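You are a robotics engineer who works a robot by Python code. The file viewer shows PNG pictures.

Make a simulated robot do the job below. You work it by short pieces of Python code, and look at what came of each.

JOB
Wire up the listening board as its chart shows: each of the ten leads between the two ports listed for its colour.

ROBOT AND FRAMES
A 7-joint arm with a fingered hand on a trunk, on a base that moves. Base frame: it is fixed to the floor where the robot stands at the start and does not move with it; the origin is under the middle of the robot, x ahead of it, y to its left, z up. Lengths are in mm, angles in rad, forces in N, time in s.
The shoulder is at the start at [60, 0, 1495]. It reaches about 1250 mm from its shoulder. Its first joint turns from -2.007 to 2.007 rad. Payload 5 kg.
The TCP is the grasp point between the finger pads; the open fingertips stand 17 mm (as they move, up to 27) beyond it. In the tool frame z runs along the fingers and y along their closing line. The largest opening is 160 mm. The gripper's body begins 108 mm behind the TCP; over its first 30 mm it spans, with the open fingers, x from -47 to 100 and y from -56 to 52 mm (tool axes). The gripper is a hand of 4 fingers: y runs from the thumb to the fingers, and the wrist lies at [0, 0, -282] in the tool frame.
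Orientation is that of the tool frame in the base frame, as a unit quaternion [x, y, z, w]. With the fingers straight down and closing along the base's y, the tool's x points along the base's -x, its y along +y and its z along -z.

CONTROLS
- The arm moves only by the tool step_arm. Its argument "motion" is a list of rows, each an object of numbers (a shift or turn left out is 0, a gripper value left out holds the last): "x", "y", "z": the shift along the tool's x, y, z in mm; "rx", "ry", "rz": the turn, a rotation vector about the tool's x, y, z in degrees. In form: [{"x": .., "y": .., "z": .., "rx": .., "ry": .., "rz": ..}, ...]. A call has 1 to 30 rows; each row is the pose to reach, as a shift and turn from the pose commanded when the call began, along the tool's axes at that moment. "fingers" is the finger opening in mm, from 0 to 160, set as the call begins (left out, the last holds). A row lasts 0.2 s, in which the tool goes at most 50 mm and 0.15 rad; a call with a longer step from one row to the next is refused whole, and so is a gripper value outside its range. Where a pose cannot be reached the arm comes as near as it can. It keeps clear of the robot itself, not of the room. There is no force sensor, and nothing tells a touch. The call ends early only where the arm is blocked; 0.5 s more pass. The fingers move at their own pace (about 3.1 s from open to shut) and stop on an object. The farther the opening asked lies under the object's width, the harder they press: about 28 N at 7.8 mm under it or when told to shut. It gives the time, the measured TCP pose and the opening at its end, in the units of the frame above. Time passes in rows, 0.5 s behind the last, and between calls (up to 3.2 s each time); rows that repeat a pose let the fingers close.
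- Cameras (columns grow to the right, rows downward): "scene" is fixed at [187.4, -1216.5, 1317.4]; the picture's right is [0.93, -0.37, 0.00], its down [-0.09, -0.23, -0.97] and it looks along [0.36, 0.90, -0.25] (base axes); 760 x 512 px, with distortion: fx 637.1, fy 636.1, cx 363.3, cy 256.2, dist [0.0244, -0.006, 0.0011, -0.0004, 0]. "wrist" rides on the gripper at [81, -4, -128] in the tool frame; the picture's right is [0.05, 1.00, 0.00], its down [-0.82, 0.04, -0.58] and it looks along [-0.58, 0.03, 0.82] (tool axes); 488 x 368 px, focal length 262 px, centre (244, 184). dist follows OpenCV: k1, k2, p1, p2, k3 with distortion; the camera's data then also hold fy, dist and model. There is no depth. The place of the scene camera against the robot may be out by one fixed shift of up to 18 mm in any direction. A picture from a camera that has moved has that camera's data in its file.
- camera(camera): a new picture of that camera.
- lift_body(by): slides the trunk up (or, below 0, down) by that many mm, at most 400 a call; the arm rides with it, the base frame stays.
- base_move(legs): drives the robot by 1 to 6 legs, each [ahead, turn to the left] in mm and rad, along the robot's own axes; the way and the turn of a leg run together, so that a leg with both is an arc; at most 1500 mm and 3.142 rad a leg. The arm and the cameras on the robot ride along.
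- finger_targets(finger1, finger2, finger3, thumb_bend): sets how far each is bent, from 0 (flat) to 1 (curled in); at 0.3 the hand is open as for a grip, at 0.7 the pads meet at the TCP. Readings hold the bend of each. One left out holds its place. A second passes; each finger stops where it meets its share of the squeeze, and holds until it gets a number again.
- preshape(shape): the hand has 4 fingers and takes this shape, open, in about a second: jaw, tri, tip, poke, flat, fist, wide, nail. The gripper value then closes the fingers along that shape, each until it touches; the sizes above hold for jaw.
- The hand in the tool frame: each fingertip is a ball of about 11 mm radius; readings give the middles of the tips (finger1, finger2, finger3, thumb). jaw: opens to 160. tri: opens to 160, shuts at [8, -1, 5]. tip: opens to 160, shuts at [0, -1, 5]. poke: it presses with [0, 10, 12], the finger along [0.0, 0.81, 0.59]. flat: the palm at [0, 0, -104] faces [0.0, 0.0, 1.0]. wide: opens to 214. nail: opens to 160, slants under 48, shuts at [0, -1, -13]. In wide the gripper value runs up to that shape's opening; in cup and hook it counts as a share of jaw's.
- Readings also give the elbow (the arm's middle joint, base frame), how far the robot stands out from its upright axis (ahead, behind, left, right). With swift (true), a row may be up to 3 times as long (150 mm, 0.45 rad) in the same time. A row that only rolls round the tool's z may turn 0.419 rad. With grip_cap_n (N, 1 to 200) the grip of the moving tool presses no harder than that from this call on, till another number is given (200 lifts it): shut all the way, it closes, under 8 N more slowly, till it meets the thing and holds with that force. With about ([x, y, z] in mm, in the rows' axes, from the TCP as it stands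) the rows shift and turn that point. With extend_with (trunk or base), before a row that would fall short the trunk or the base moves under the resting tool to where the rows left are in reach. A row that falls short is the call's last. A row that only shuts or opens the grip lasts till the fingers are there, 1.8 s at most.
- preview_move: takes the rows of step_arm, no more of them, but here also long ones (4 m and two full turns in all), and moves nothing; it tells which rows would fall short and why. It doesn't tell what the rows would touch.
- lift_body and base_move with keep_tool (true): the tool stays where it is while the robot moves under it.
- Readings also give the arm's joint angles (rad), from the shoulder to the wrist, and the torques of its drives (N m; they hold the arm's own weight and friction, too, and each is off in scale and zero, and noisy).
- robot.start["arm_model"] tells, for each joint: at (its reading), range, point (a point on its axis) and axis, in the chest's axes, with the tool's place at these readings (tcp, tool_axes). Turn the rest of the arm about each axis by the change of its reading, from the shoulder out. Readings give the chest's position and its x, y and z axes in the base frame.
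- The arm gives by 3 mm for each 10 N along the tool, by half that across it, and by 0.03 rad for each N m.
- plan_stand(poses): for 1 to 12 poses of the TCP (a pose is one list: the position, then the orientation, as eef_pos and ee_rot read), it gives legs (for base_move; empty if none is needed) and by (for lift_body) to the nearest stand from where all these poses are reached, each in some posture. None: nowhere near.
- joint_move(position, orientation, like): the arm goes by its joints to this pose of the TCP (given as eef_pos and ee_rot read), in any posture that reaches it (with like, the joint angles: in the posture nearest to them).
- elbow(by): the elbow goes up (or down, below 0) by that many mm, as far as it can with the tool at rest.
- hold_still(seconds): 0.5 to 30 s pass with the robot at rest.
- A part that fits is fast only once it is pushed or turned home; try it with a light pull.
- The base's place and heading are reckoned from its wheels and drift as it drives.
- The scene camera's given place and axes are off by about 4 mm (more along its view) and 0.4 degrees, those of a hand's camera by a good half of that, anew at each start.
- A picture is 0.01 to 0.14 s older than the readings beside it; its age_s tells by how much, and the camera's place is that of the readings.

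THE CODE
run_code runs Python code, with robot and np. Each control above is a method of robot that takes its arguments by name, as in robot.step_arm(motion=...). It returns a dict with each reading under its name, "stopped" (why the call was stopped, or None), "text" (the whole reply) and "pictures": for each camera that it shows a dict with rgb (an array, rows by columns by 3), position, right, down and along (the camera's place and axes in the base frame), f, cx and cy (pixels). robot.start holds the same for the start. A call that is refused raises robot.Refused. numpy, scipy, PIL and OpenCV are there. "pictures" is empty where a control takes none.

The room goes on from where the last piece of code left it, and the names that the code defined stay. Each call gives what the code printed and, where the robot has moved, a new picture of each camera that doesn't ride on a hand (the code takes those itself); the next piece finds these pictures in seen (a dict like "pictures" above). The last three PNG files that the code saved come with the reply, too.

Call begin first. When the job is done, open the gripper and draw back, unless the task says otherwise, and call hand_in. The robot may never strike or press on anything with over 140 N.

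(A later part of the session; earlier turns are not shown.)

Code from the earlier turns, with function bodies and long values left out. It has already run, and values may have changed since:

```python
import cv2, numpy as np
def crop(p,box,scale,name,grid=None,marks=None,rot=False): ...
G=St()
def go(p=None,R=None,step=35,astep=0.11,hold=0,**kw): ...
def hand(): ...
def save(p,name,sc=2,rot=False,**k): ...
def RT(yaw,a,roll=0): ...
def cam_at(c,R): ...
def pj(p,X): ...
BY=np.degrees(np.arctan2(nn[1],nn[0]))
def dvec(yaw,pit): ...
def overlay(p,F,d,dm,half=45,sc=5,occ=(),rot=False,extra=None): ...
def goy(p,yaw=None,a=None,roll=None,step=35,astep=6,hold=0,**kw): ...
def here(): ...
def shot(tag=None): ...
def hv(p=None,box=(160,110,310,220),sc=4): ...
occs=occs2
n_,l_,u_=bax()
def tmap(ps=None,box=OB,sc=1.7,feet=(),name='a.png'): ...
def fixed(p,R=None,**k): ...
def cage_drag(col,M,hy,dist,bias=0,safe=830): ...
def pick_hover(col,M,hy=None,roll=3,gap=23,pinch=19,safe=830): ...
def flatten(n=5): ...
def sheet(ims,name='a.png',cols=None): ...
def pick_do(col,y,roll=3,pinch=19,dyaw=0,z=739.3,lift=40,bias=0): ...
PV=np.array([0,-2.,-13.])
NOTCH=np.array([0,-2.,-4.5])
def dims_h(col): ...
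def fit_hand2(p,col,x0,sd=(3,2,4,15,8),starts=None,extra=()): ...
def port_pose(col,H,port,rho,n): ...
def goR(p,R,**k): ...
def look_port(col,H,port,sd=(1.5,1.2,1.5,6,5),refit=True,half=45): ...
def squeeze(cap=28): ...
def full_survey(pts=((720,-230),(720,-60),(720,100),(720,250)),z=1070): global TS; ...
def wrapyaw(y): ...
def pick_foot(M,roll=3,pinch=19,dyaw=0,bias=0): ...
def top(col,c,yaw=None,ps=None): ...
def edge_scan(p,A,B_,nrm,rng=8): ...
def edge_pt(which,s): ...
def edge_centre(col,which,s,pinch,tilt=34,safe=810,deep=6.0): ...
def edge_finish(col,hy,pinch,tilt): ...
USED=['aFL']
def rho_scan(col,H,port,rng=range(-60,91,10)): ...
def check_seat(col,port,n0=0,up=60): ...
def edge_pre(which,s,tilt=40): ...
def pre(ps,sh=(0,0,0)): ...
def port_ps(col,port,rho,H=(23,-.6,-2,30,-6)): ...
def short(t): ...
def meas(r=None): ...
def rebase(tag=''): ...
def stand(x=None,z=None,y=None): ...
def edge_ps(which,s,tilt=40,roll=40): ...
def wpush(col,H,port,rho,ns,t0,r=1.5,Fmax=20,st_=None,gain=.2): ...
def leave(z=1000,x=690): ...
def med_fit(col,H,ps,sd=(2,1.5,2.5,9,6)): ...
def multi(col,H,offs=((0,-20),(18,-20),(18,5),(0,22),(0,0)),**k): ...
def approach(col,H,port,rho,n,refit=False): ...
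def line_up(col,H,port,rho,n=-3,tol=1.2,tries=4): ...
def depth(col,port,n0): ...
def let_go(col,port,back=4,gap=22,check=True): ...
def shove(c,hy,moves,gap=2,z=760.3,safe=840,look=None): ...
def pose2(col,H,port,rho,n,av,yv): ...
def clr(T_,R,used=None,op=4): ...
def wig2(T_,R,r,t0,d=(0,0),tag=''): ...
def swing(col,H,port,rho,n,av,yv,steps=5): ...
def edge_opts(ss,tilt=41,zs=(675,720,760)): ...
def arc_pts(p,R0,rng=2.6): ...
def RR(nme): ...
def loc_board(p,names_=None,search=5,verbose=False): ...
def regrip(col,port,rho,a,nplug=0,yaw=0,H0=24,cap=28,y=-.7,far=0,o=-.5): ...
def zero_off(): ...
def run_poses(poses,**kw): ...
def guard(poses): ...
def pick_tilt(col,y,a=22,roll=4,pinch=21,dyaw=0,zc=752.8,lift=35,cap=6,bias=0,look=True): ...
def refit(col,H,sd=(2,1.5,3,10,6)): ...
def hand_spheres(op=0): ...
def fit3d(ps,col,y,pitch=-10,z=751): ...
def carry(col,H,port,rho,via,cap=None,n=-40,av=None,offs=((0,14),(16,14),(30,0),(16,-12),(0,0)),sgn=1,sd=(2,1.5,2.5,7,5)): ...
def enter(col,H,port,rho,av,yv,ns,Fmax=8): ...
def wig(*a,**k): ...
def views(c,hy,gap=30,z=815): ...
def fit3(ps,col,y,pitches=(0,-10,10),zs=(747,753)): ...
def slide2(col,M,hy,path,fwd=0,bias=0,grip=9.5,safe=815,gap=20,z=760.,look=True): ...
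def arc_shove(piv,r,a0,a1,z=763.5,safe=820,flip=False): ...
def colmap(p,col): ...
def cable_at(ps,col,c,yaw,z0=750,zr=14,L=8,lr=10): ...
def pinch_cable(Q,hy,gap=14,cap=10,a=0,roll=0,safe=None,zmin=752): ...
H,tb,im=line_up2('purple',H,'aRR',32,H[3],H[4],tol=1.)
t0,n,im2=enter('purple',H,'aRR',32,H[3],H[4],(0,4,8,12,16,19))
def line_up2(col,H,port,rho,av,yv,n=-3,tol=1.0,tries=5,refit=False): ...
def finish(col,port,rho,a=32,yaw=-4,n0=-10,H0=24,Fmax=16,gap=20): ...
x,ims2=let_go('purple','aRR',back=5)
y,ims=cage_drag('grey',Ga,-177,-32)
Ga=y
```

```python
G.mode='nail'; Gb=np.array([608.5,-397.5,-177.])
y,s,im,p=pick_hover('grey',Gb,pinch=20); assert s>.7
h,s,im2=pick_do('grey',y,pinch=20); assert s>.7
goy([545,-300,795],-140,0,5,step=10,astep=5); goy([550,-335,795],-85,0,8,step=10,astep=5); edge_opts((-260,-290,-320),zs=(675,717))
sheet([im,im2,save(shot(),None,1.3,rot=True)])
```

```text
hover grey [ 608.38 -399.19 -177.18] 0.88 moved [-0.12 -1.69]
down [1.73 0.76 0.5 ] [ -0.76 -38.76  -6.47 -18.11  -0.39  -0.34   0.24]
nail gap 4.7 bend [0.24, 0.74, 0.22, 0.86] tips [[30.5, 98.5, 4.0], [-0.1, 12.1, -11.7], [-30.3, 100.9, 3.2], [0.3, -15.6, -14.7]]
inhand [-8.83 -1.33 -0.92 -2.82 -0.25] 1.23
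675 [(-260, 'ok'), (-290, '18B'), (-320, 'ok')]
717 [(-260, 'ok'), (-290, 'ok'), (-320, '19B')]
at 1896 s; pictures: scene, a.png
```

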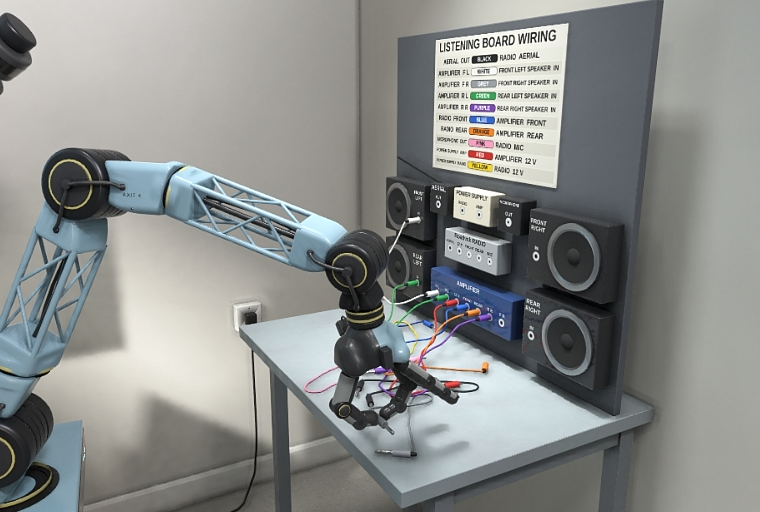

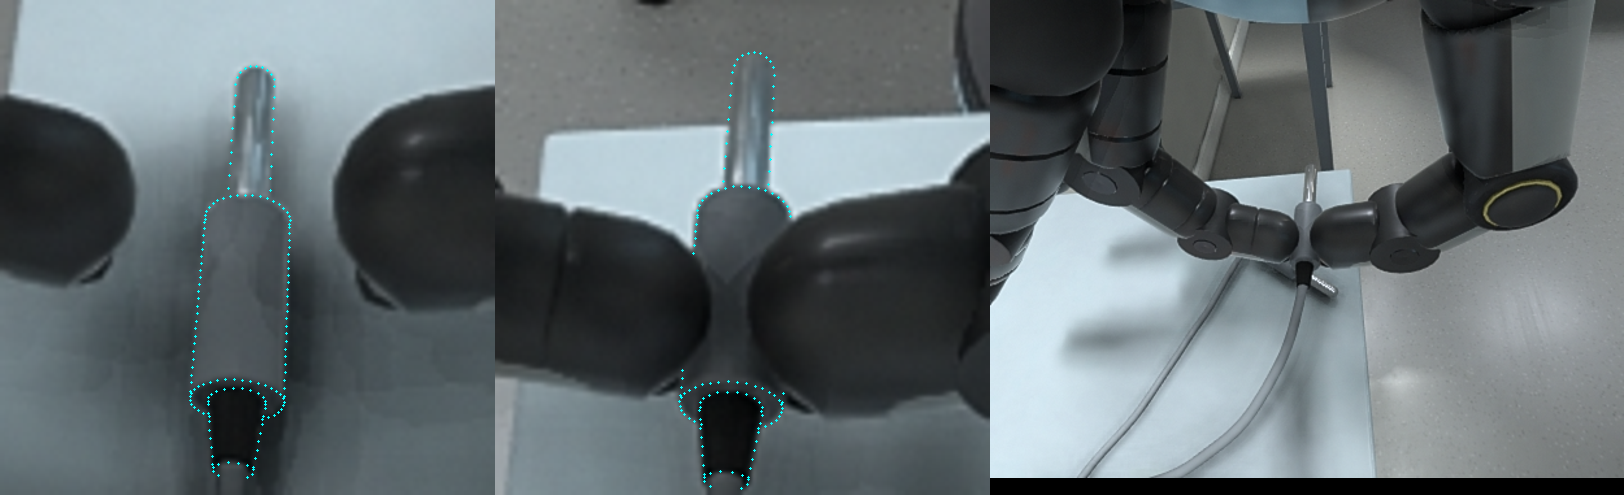

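```python
stand(z=680); r=pre(edge_ps('F',-225,39)); print(r); assert r=='ok'
H,ims=edge_centre('grey','F',-225,22,tilt=39,safe=795,deep=6.5)
rho_scan('grey',H,'aFR',range(20,51,5))
sheet(ims)
```

```text
trunk kept to [-0.3  0.7  0.1] [ 0.06 -0.04 -0.04] [-102.6, -1.0, 0.001] 682.9 None
ok
t 1900.0 pos [ 508.2 -277.4  754. ] err [-1.01 -1.01 -0.05] rerr(deg) [ 0.1   0.08 -0.12] gap 127.6 q [0.311, 0.044, -0.367, 2.093, 0.859, 0.663, -1.388]
edge scan [ 0.6  0.6  0.4 -4.6 -2.2  1.8  1.   0.8  1.6]
press -0.7935385723371006
eased 1.1659193146509133 12.1
gap 9.1
inhand [20.15 -0.34 -1.43 28.8  -5.71] 1.21 | alt [(np.float64(1.04), [18.9, -1.1, -3.2, 24.2, -8.5])]
[(20, (-2.1, 3, -3.1, 1)), (25, (3.5, 3, 0.2, 1)), (30, (4.7, 0, 3.0, 1)), (35, (3.7, 3, 5.8, 1)), (40, (-1.3, 3, 8.2, 1)), (45, (-2.2, 3, 10.4, 1)), (50, (-2.2, 3, 12.4, 1))]
at 1916 s; pictures: scene, a.png
```

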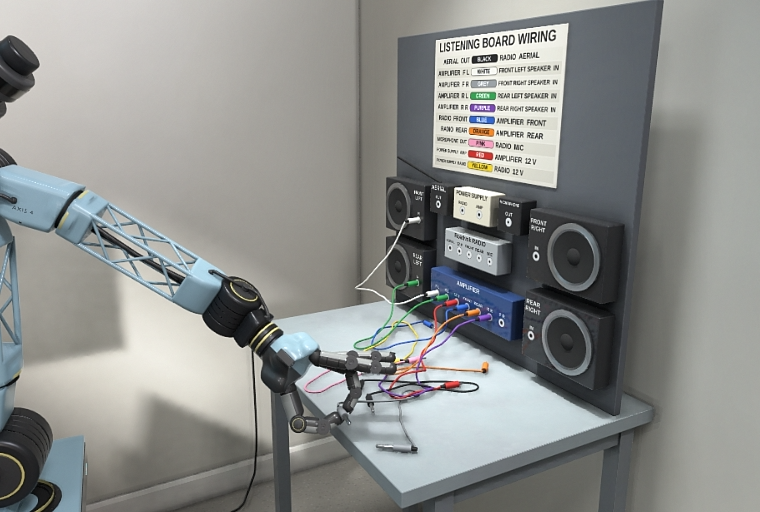

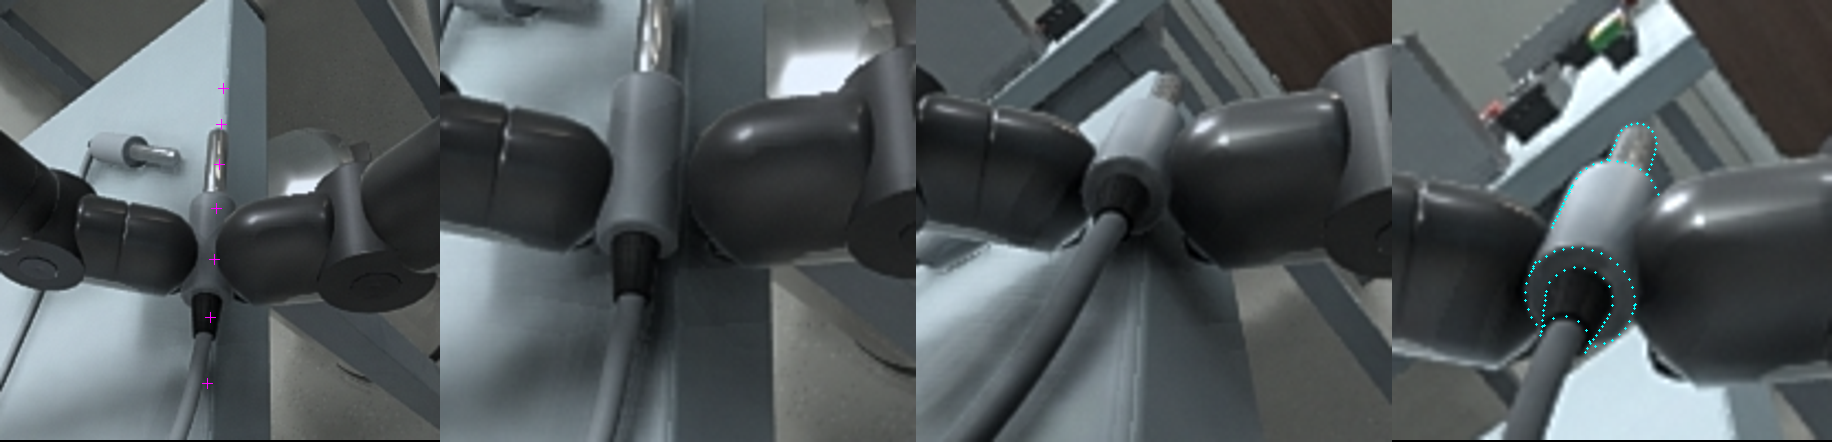

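```python
goy(here()+[40,0,30],a=20,roll=15,step=12,astep=4); squeeze(20); stand(z=710)
H,ims=carry('grey',H,'aFR',33,[([640,-250,850],-45,24,20),([735,-180,865],BY,28,31)])
H,tb,im=line_up2('grey',H,'aFR',33,H[3],H[4],tol=1.)
sheet(ims+[im])
```

```text
gap 6.5
fingers gap 130.2 bend [0.0, 0.74, 0.0, 0.86] tips [[29.8, 126.1, -16.9], [0.6, 12.9, -13.3], [-29.6, 127.1, -16.9], [-0.4, -17.1, -14.7]]
trunk kept to [ 0.6  0.7 -0.8] [ 0.12  0.04 -0.38] [-102.6, -1.0, 0.001] 706.5 None
t 1930.4 pos [ 840.1 -124.1  832.9] err [-0.16 -0.92  0.91] rerr(deg) [ 0.02 -0.28 -0.18] gap 130.2 q [0.386, 0.7, 0.063, 1.028, 0.752, 1.241, -2.162]
inhand [19.18 -0.36 -2.38 28.94 -3.51] 1.06 | alt []
loc {'a12': 22, 'aF': 32, 'aFR': 42, 'aRL': 17} [ 0.61  0.92 -0.1 ] [ 0.   -0.    0.04] mad 0.07
tip n,l,u [-8.98 -0.71  0.05] dir deg [-0.21  0.23] hand off [ 0.55 -1.5   0.22]
loc {'a12': 21, 'aF': 32, 'aFR': 41, 'aRL': 18} [0.45 0.68 0.56] [ 0.05 -0.    0.16] mad 0.08
tip n,l,u [-3.05  0.57 -0.19] dir deg [-0.09  0.23] hand off [ 0.48 -0.85 -0.12]
at 1937 s; pictures: scene, a.png
```

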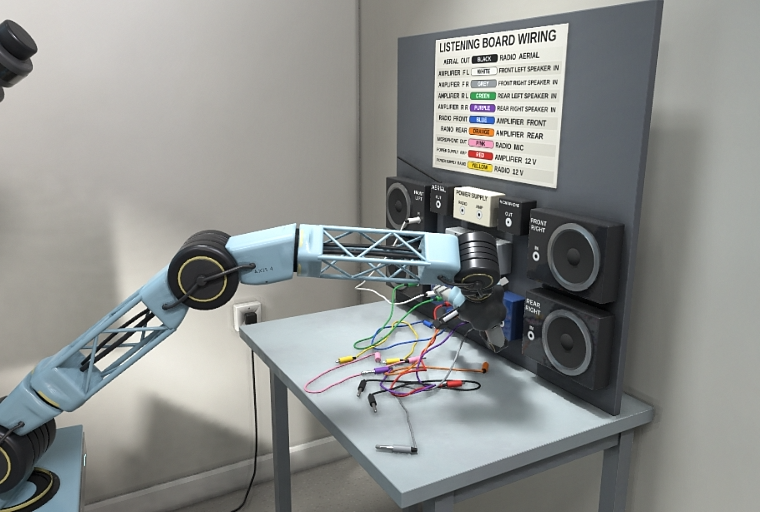

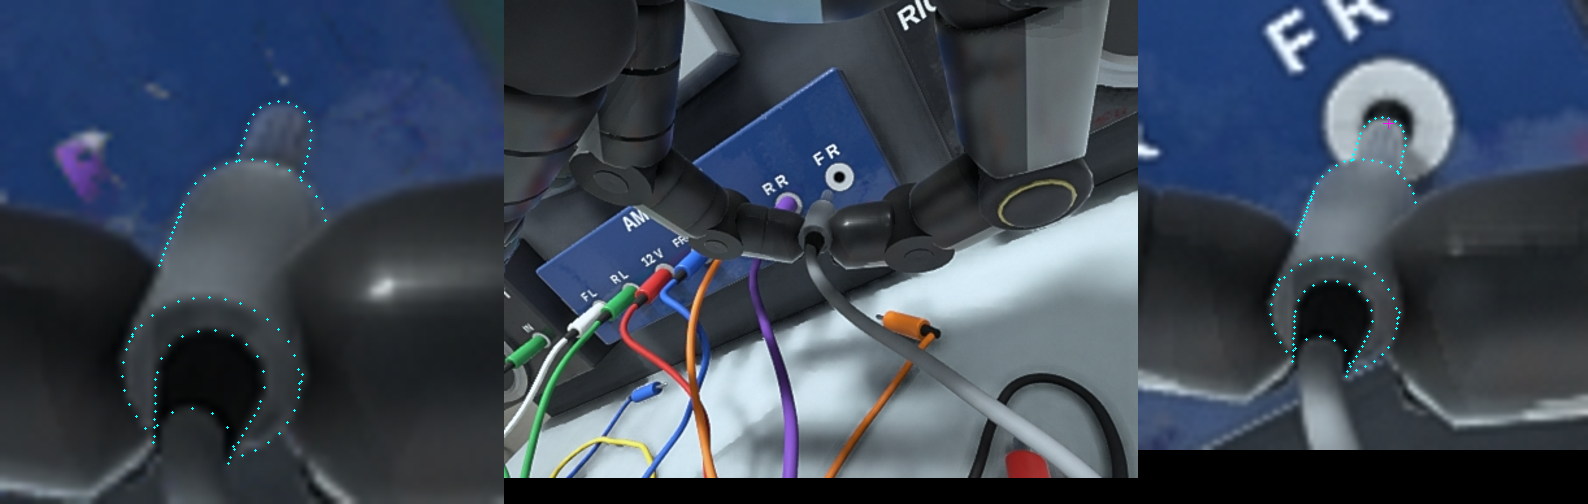

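```python
t0,n,im2=enter('grey',H,'aFR',33,H[3],H[4],(0,4,8,12,16,19)); assert n>=16
ims=finish('grey','aFR',31)
x,ims2=let_go('grey','aFR',back=5); sheet([im2]+ims+ims2,'b.png')
if x[0]>-1.2:
    USED.append('aFR'); leave(); zero_off(); full_survey(pts=((680,-280),(680,-110),(680,60))); tmap()
```

```text
0 lag [-0.8 -1.   1.4] F [-0. -0.  1.]
4 lag [ 1.6 -0.8  1.5] F [ 0. -1.  0.]
8 lag [-0.2 -0.2  1.2] F [ 0. -1.  2.]
12 lag [-1.  -0.7  2. ] F [ 5. -1.  3.]
16 lag [-2.4 -1.3  1. ] F [ 3. -1.  3.]
19 lag [-1.1 -1.5  2. ] F [ 5. -2.  3.]
depth [-9.26  0.07  0.21 -0.63  0.1 ] 1.05
clear (7.9, 3, 3.9, 1)
loc {'a12': 21, 'aF': 26, 'aFL': 13, 'aFR': 36, 'aR': 29, 'aRL': 18} [-0.51 -0.59  0.2 ] [ 0.   -0.02 -0.03] mad 0.08
gap 6.8 [ 0.5  1.3 -0.2]
23.1 lag [-3.  -0.1 -1.4] F [6. 0. 0.]
26.1 lag [-3.1 -0.5 -1.2] F [11. -1.  1.]
29.1 lag [-1.9 -0.2 -1.8] F [ 8. -1.  2.]
32.4 lag [-3.1  0.6 -1.4] F [8. 1. 1.]
34.4 lag [-3.   0.2 -2.5] F [10.  0.  1.]
36.4 lag [-5.  -0.8 -2.1] F [16. -2.  3.]
loc {'a12': 23, 'aF': 31, 'aFR': 39, 'aR': 37, 'aRL': 25, 'aRR': 35} [ 1.03 -0.26  0.02] [-0.01 -0.01  0.03] mad 0.09
loc {'a12': 36, 'aF': 33, 'aFR': 36, 'aR': 37, 'aRR': 35, 'r12': 11, 'rF': 29, 'rR': 7} [0.97 0.39 0.46] [-0.03 -0.08 -0.02] mad 0.09
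seat [ 3.85  0.04  0.5  -2.51  3.78] 1.01
at 1991 s; pictures: scene, b.png, a.png
```

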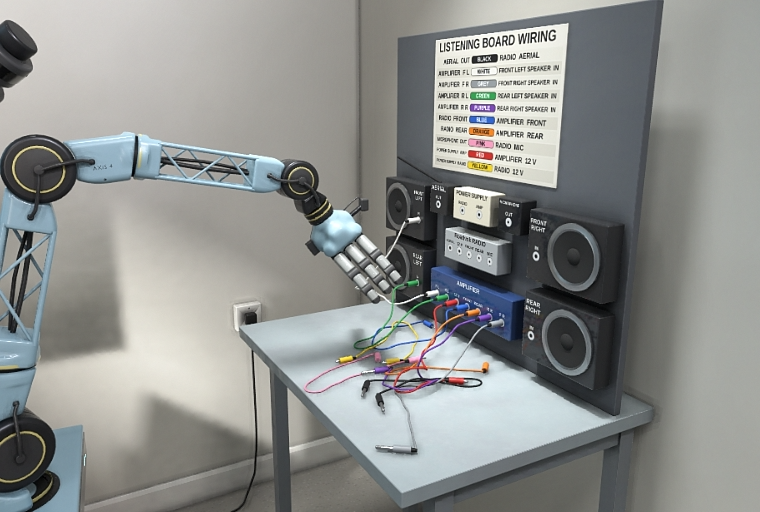

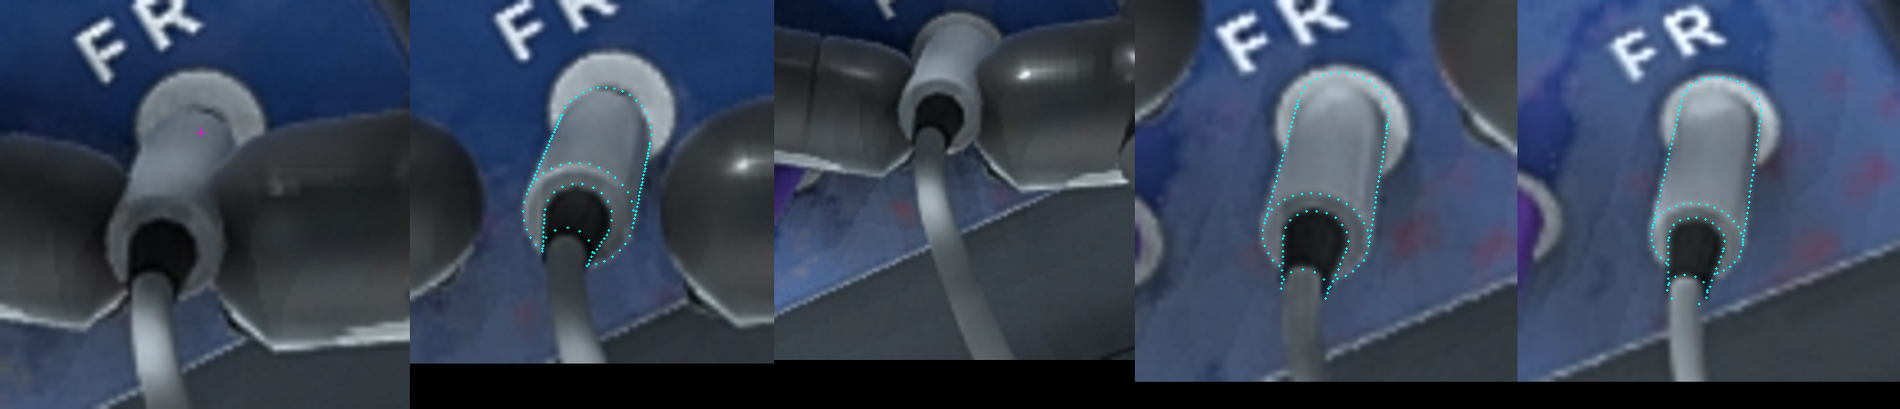

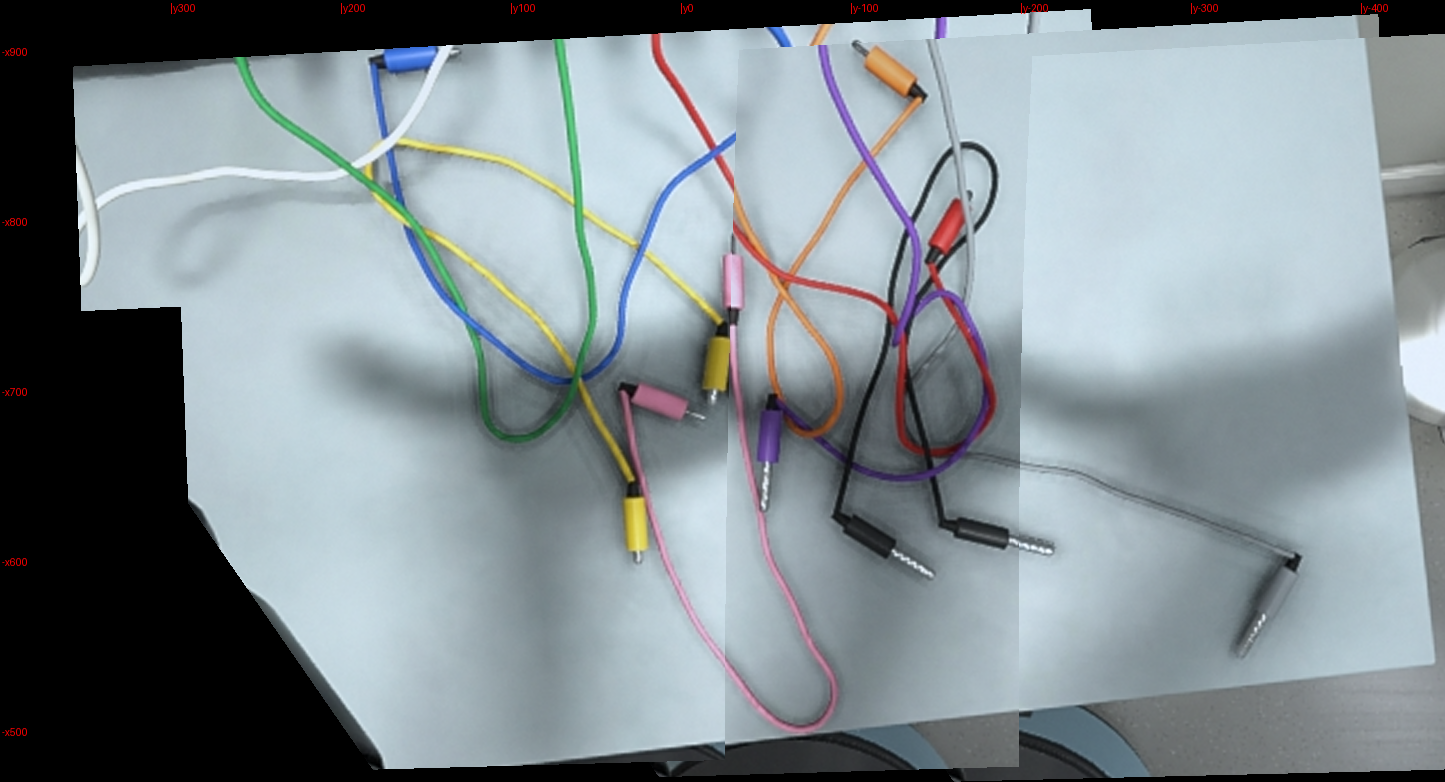

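```python
R=RT(-180,-35); ims=[]
for c,z,yw in (((690,-130),1010,-180),):
    goy(cam_at([*c,z],R),-180,-35,0,hold=2); p=shot(); uv=pj(p,[715,-125,750]).ravel().astype(int); ims.append(crop(p,(uv[0]-110,max(0,uv[1]-130),uv[0]+110,uv[1]+130),4.2,None))
goy([660,-170,900],-90,0,0); goy([680,-150,860],-60,0,15,hold=2); p=shot(); ims.append(save(p,None,2,rot=True))
sheet(ims)
```

```text
at 1999 s; pictures: scene, a.png
```

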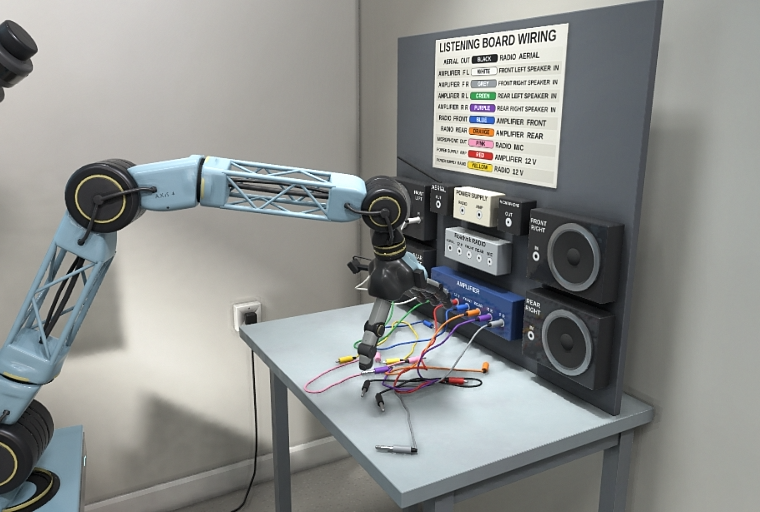

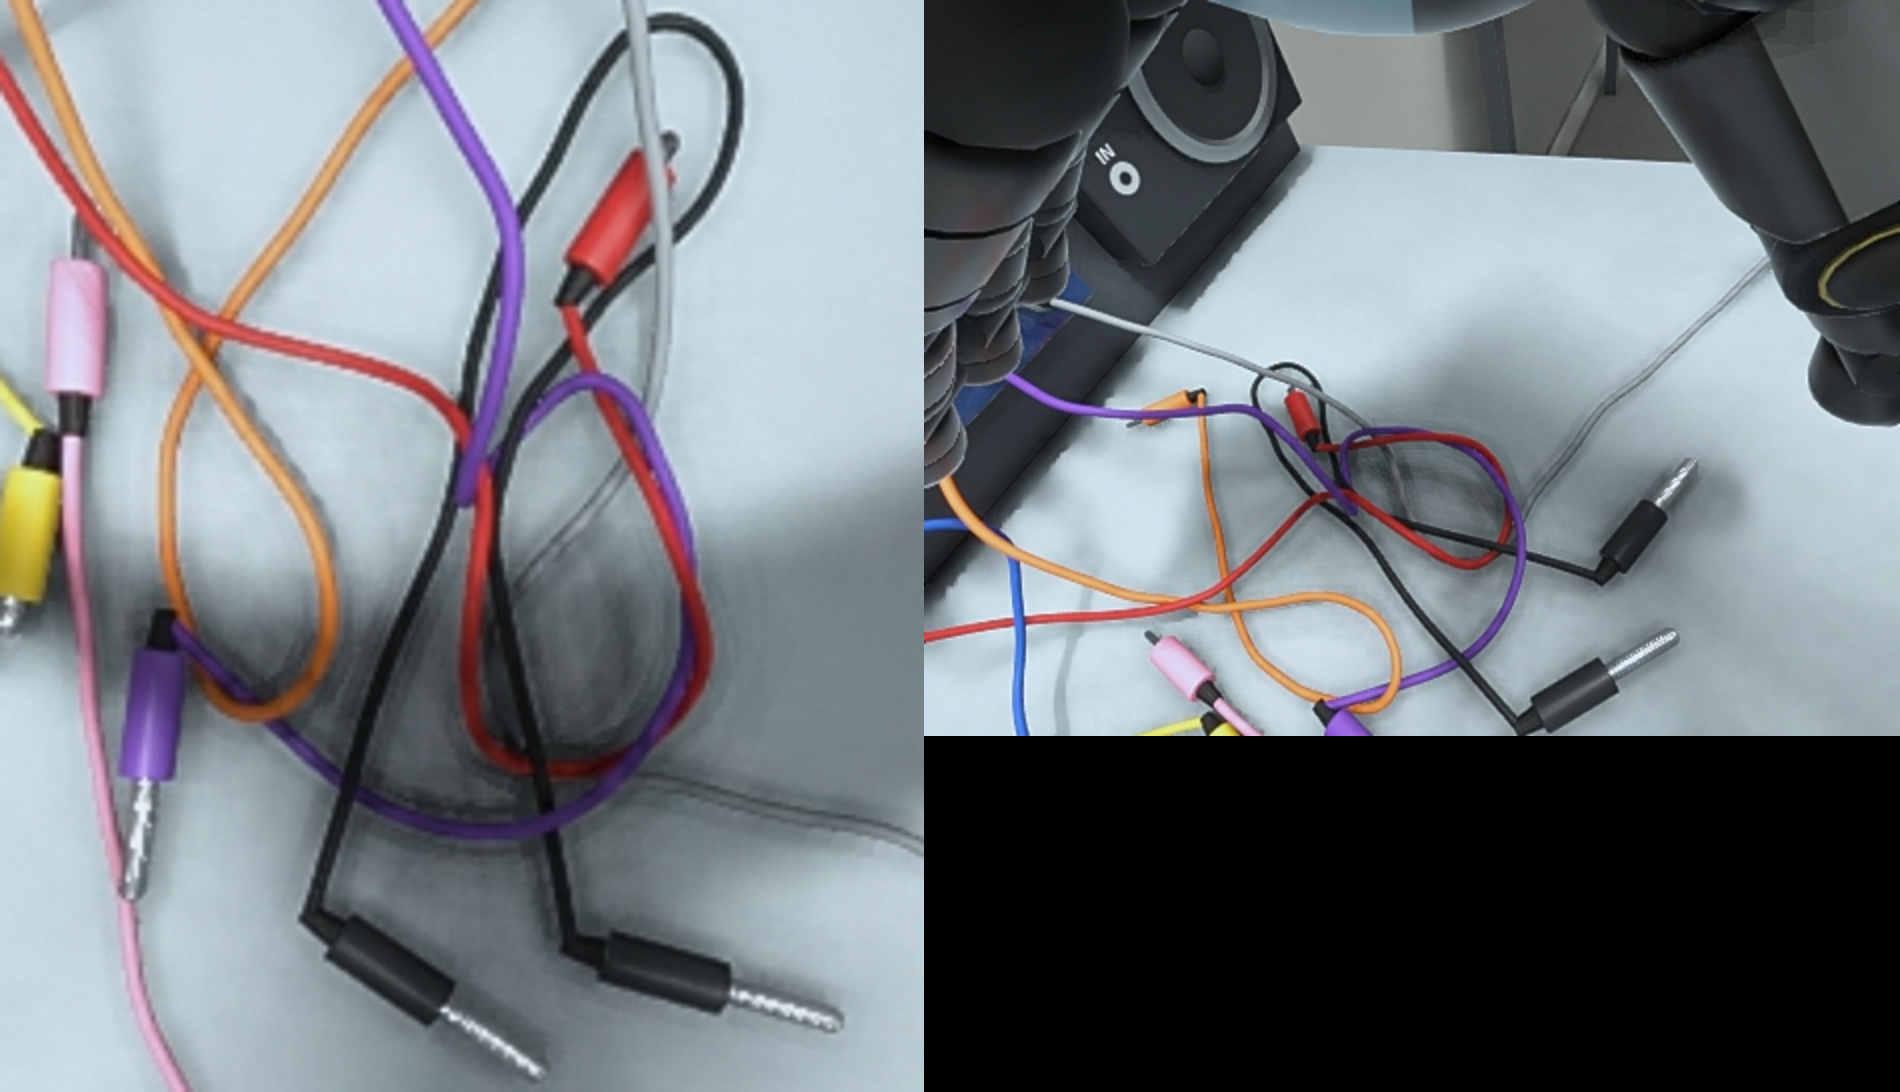

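```python
Y2=top('yellow',(622,27),180); Y2[2]=wrapyaw(Y2[2])
goy([630,0,880],-150,0,0); G.mode='tip'
ims=shove(Y2[:2]+[0,-21],-90,[(0,35),(-4,85),(-4,80)],look=[('yellow',Y2)],safe=830,z=763.8)
goy([620,70,880],step=25); full_survey(pts=((640,70),),z=1040); Y2=top('yellow',(625,95),150); Y2[2]=wrapyaw(Y2[2])
sheet(ims,'b.png'); tmap(box=(470,-100,820,240),sc=2.3,feet=[pick_foot(Y2,pinch=19)])
```

```text
yellow [ 623.41   26.05 -173.82] 1.11
t 2015.2 pos [626.3   5.4 790.2] err [0.35 1.53 0.72] rerr(deg) [ 0.16  0.16 -0.49] gap 0.1 q [-0.113, 0.363, -0.14, 1.497, 0.052, 1.288, -0.024]
yellow [ 623.46   25.91 -175.26] 1.09
down [ 1.74 -0.91  0.  ]
down [0.84 0.19 1.7 ]
yellow [ 629.1    94.91 -199.15] 1.34
at 2031 s; pictures: scene, b.png, a.png
```

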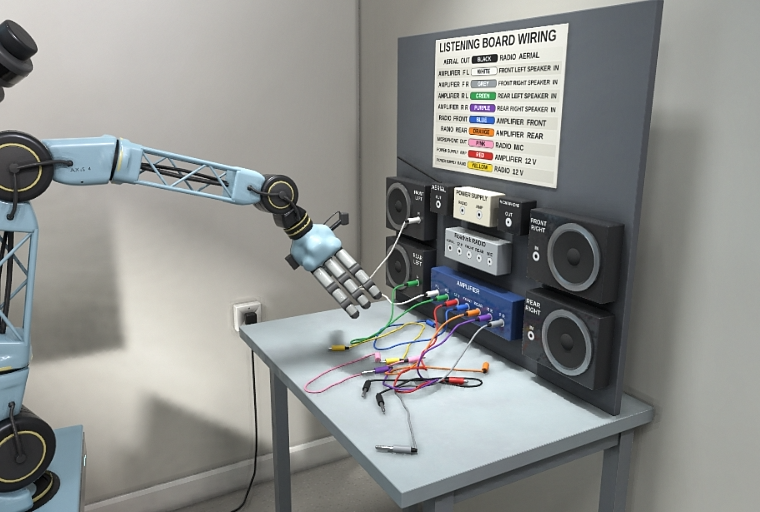

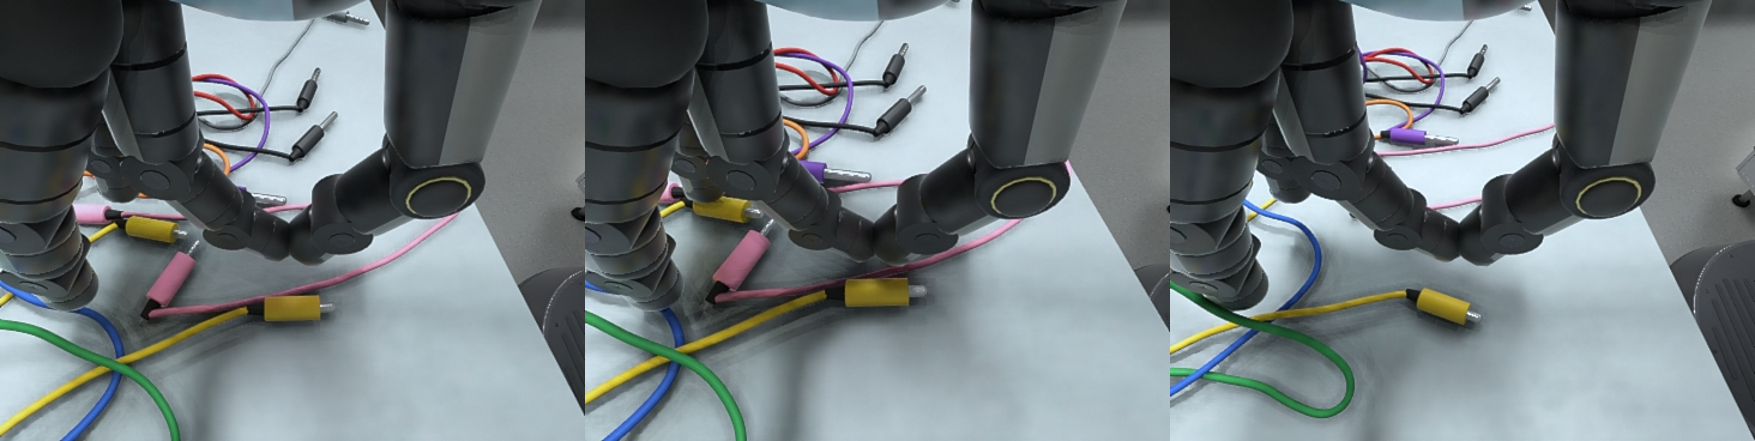

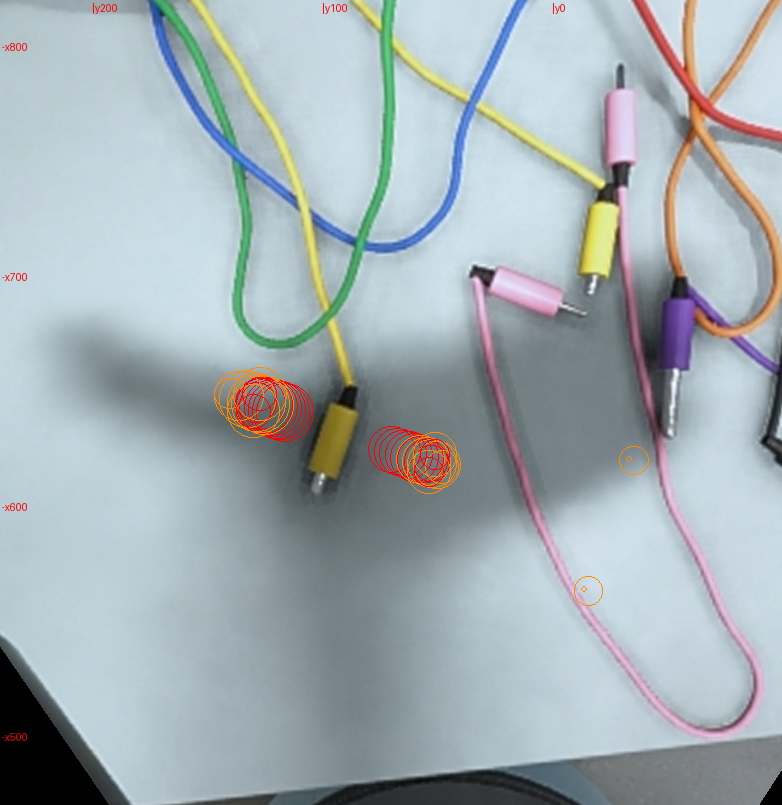

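```python
G.mode='nail'; zero_off(); goy([620,90,870],-199,0,3)
y,s,im,p=pick_hover('yellow',Y2,pinch=19); assert s>.7
h,s,im2=pick_do('yellow',y,pinch=19); assert s>.7
goy([560,70,790],-130,0,5,step=10,astep=5); goy([530,30,790],-85,0,8,step=10,astep=5); edge_opts((100,70,40,10),zs=(690,720,750))
sheet([im,im2,save(shot(),None,1.3,rot=True)])
```

```text
hover yellow [ 628.01   94.34 -198.84] 1.14 moved [-1.09 -0.58]
down [-0.18 -0.33  0.2 ] [  0.46 -31.49  -1.62 -18.84  -0.41   0.11   0.21]
nail gap 5.0 bend [0.26, 0.74, 0.27, 0.58] tips [[30.5, 96.5, 3.6], [-0.5, 12.3, -11.2], [-30.0, 95.3, 3.9], [0.3, -18.0, -14.0]]
inhand [-7.04 -2.03 -0.66 -2.98  1.93] 1.25
690 [(100, '8,9,10,11,12,13,14,15,16,17,18,19B'), (70, '8,9,10,11,12,13,14,15,16,17,18,19B'), (40, '8,9,10,11,12,13,14,15,16,17,18,19B'), (10, '9,10B')]
720 [(100, '9,10B'), (70, '9,10B'), (40, 'ok'), (10, 'ok')]
750 [(100, 'ok'), (70, '13B'), (40, '13B'), (10, 'ok')]
at 2056 s; pictures: scene, a.png
```

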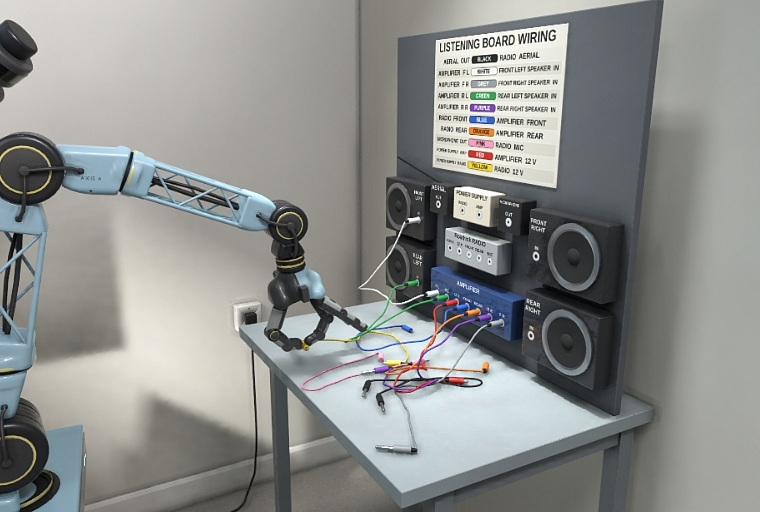

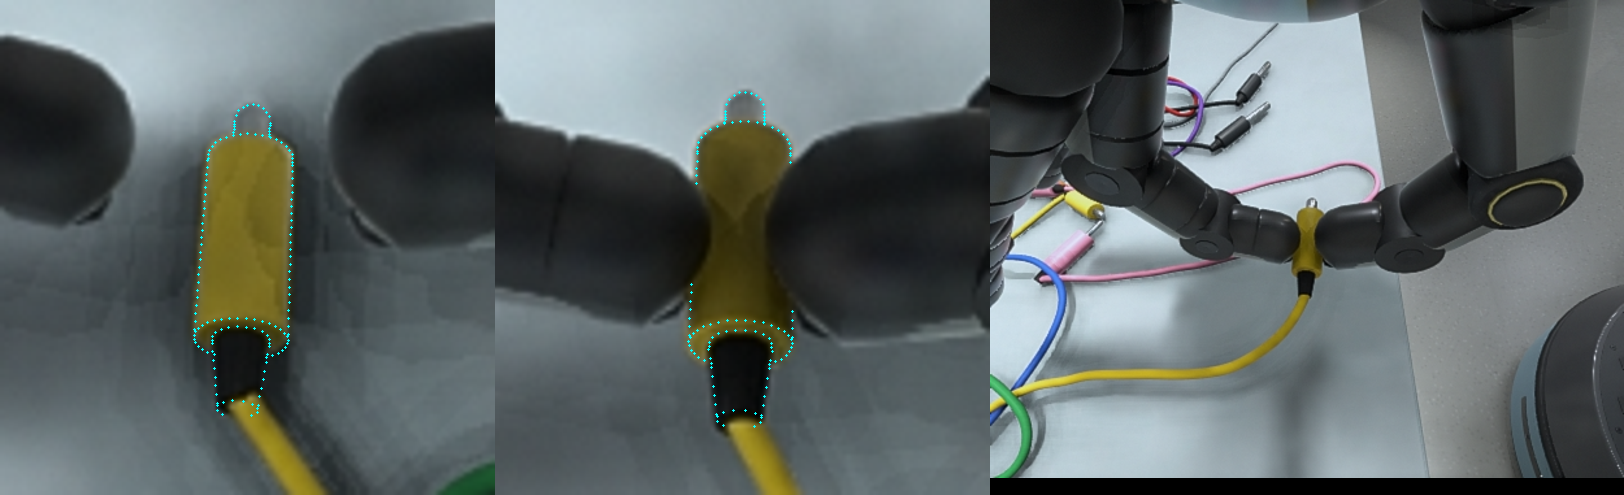

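```python
def edge_centre2(col,s,pinch,tilt=40,mid=14,safe=790,deep=6.3,press=1.2):
    which='F'; E,hy=edge_pt(which,s); hy+=360*round((G.yaw-hy)/360); R=RT(hy,0,40); zt=R.apply([0,0,1]); yt=R.apply([0,1,0]); d=dvec(hy,0); ims=[]
    r=pre(edge_ps(which,s,tilt)); assert r=='ok',r
    goy([*here()[:2],max(safe,here()[2])],step=15); T0=E-zt*20-R.apply(NOTCH)
    goy([*T0[:2],safe],hy,0,20,step=15,astep=5); goy(T0,hy,0,40,step=12,astep=5,hold=2); offs=[meas()[0]-G.p]
    p=shot(); G.tips=p['tips']; sc_=edge_scan(p,E+d*55,E+d*100,-yt,rng=6); off=np.median(sc_[3:]); print('edge scan',sc_)
    if abs(off)<3 and np.std(sc_[4:])<.8: E=E-yt*off*.7
    fixed(E-zt*12-R.apply(NOTCH),step=5,hold=1); offs.append(meas()[0]-G.p); fixed(E-zt*9-R.apply(NOTCH),step=5,hold=1); offs.append(meas()[0]-G.p); G.off=np.mean(offs+[G.off],0)
    fixed(E-zt*3.5-R.apply(NOTCH),step=4,hold=1); print('press',round((meas()[0]-G.p-G.off)@zt,1)); Cw=E-zt*deep
    fixed(Cw-R.apply(PV),step=4,hold=3,fingers=11.5,grip_cap_n=200); print('eased',round((meas()[0]-G.p-G.off)@zt,1),G.last['finger_gap']); ims.append(hv(box=(170,110,310,240),sc=3.2))
    def tl(a0,a1,dd=0): 
        ps=[(Cw+zt*dd*t-RT(hy,a0+(a1-a0)*t,40).apply(PV)-G.off,RT(hy,a0+(a1-a0)*t,40)) for t in np.linspace(0,1,int((a1-a0)/4)+2)[1:]]; run_poses(ps+[ps[-1]]); G.a=a1
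    tl(0,mid); go(fingers=0,grip_cap_n=8,hold=4); print('gap',G.last['finger_gap']); ims.append(hv(box=(170,110,310,240),sc=3.2))
    if tilt>mid: tl(mid,tilt,press); print('tilted',round((meas()[0]-G.p-G.off)@zt,1)); ims.append(hv(box=(170,110,310,240),sc=3.2))
    go(G.p-zt*14,step=5); go(G.p+[0,0,35],step=10); flatten()
    p=shot(); G.tips=p['tips']; H,s_,m=fit_hand2(p,col,[pinch,-1,0,tilt-12,-4],sd=(3,2,3,14,8))
    return H,ims+[overlay(p,*m,half=45,sc=4.6,occ=occs(p),rot=True)]
stand(z=720)
H,ims=edge_centre2('yellow',40,21); rho_scan('yellow',H,'r12',range(-50,51,10)); sheet(ims)
```

```text
trunk kept to [-0.5  1.8  0.5] [ 0.23  0.3  -0.27] [-102.6, -1.1, 0.001] 720.5 None
edge scan [-4.8  1.6  1.4  1.2  1.6  1.4  1.4  0.6  0.4]
press -1.0
eased -1.2 12.1
gap 9.7
tilted -2.1
inhand [19.99 -1.78  6.21 23.78 -3.04] 1.4 | alt [(np.float64(0.87), [17.1, -1.2, 0.1, 6.9, 0.0])]
[(-50, (-9.0, 3, 13.7, 2)), (-40, (-8.6, 3, 29.8, 2)), (-30, (4.7, 0, 50.6, 2)), (-20, (4.7, 0, 54.5, 3)), (-10, (4.7, 0, 44.6, 3)), (0, (4.7, 0, 33.6, 3)), (10, (1.4, 3, 34.6, 3)), (20, (-6.6, 3, 42.1, 2)), (30, (-9.0, 3, 53.3, 2)), (40, (-9.0, 3, 71.1, 2)), (50, (-9.0, 3, 77.1, 0))]
at 2079 s; pictures: scene, a.png
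```

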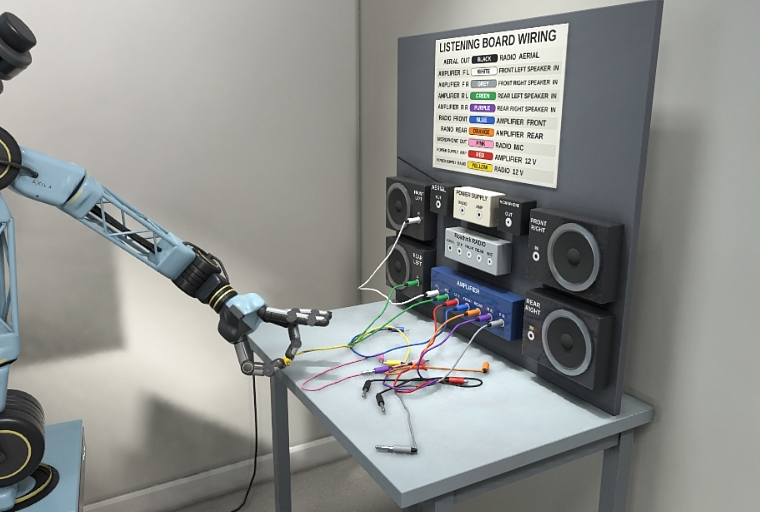

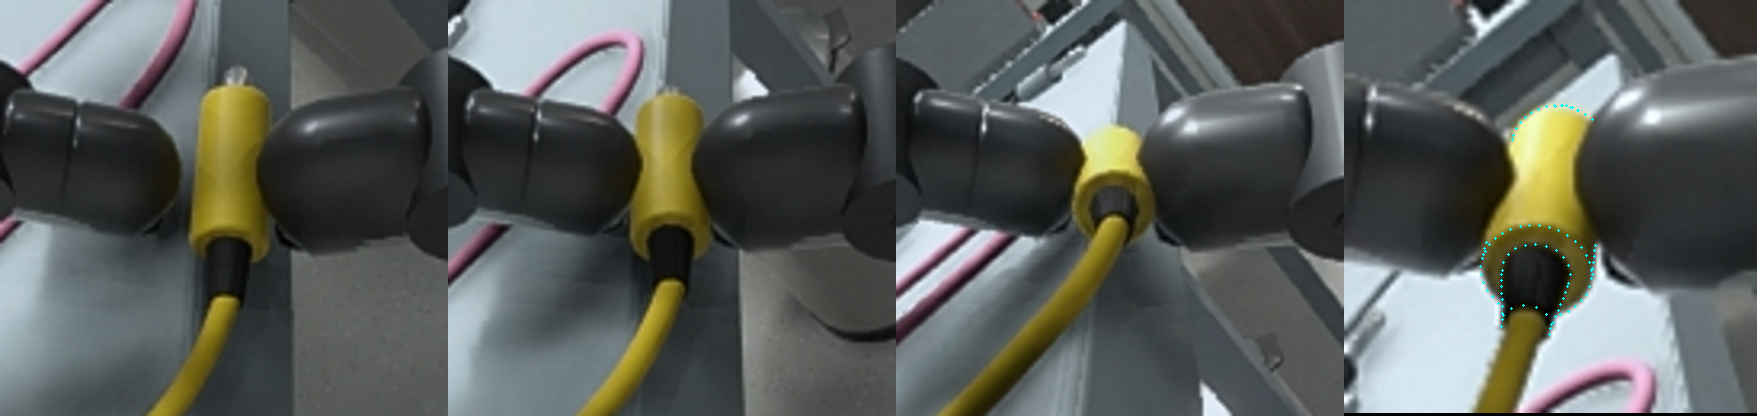

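```python
def recentre(col,H,s,tilt=38,deep=6.0,inb=2.2):
    E,hy=edge_pt('F',s); hy+=360*round((G.yaw-hy)/360); R0=RT(hy,0,40); zt=R0.apply([0,0,1]); yt=R0.apply([0,1,0]); E=E+yt*inb; a0=H[3]; R=RT(hy,a0,40); ims=[]
    goy(E-zt*(26+H[2])-R.apply(PV),hy,a0,40,step=8,astep=4,hold=2); goy(E-zt*(12+H[2])-R.apply(PV),step=6,hold=2); ims.append(hv(box=(170,110,310,240),sc=3.2))
    fixed(E-zt*(5.5+H[2])-R.apply(PV),step=4,hold=1); Cw=E-zt*deep
    fixed(Cw-R.apply(PV),step=3,hold=3,fingers=11.5,grip_cap_n=200); print('eased',round((meas()[0]-G.p-G.off)@zt,1),round((meas()[0]-G.p-G.off)@yt,1),G.last['finger_gap']); ims.append(hv(box=(170,110,310,240),sc=3.2))
    ps=[(Cw-RT(hy,a,40).apply(PV)-G.off,RT(hy,a,40)) for a in np.linspace(a0,tilt,5)[1:]]; run_poses(ps+[ps[-1]]); G.a=tilt
    go(fingers=0,grip_cap_n=8,hold=4); ims.append(hv(box=(170,110,310,240),sc=3.2))
    go(G.p-zt*14,step=5); go(G.p+[0,0,35],step=10); flatten()
    p=shot(); G.tips=p['tips']; H,s_,m=fit_hand2(p,col,[H[0],-1,0,tilt-8,-4],sd=(3,2,3,12,8))
    return H,ims+[overlay(p,*m,half=45,sc=4.6,occ=occs(p),rot=True)]
H,ims=recentre('yellow',H,40); rho_scan('yellow',H,'r12',range(-50,51,10)); sheet(ims)
```

```text
eased -1.4 0.2 11.3
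inhand [20.33 -0.98  5.9  22.99 -2.57] 1.37 | alt [(np.float64(1.35), [19.1, -1.2, 4.2, 18.8, -3.5])]
[(-50, (-10.5, 3, 13.7, 2)), (-40, (-9.7, 3, 29.1, 2)), (-30, (3.2, 4, 49.7, 2)), (-20, (4.8, 0, 56.2, 3)), (-10, (3.2, 4, 46.4, 3)), (0, (3.2, 4, 35.2, 3)), (10, (-0.2, 3, 35.2, 3)), (20, (-7.3, 3, 42.2, 2)), (30, (-10.5, 3, 52.9, 2)), (40, (-10.5, 3, 70.4, 2)), (50, (-10.5, 3, 75.8, 0))]
at 2093 s; pictures: scene, a.png
```

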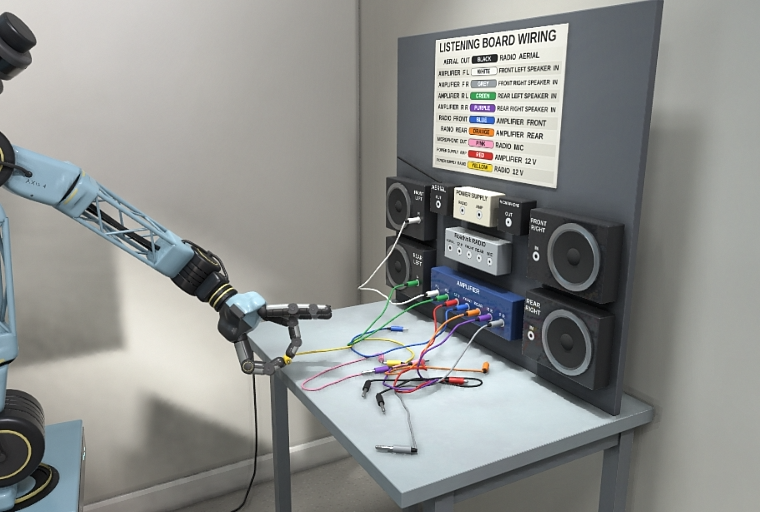

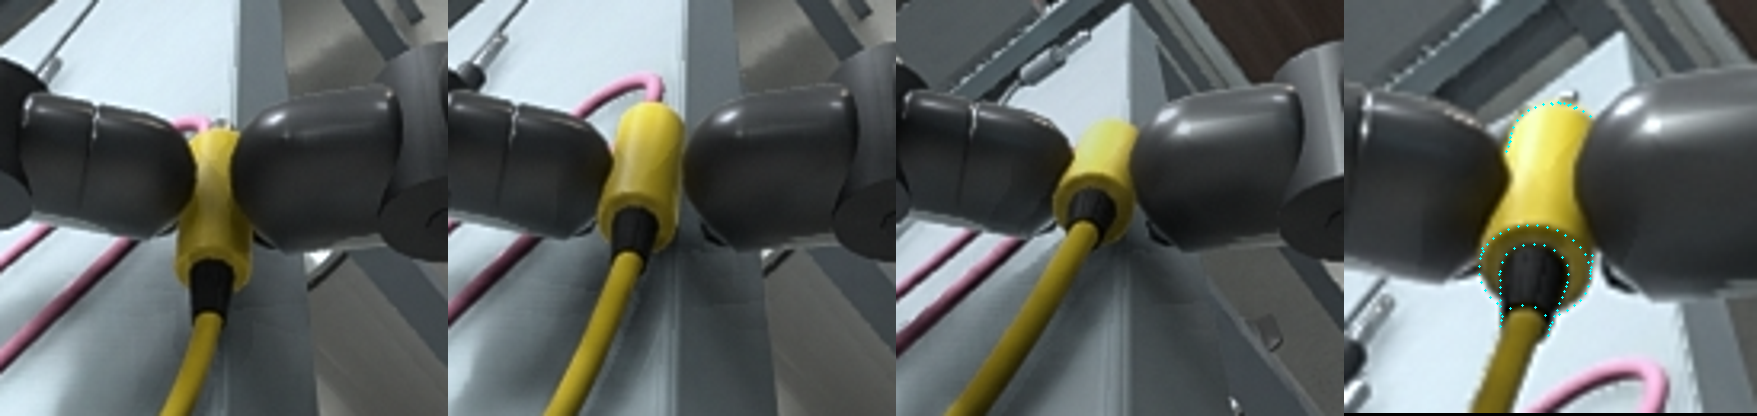

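```python
H,ims=recentre('yellow',H,40,deep=3.3,inb=1.2); rho_scan('yellow',H,'r12',range(-50,51,10)); hand(); sheet(ims)
```

```text
eased -0.5 -0.1 11.9
inhand [20.09  0.07 -2.37 21.17 -9.  ] 1.51 | alt [(np.float64(1.49), [21.9, 0.3, -1.2, 20.4, -9.0])]
[(-50, (-0.5, 0, 17.0, 2)), (-40, (-0.5, 0, 26.4, 2)), (-30, (-0.5, 0, 44.2, 2)), (-20, (-0.5, 0, 62.6, 3)), (-10, (-0.5, 0, 52.1, 3)), (0, (-0.5, 0, 39.1, 3)), (10, (-0.5, 0, 34.1, 3)), (20, (-0.5, 0, 42.0, 3)), (30, (-0.5, 0, 52.8, 2)), (40, (-0.5, 0, 67.1, 2)), (50, (-0.5, 4, 69.6, 0))]
fingers gap 119.2 bend [0.11, 0.73, 0.15, 0.58] tips [[30.5, 111.3, -3.0], [-0.8, 13.7, -12.0], [-29.9, 105.8, 0.5], [0.2, -18.2, -13.8]]
at 2108 s; pictures: scene, a.png
```

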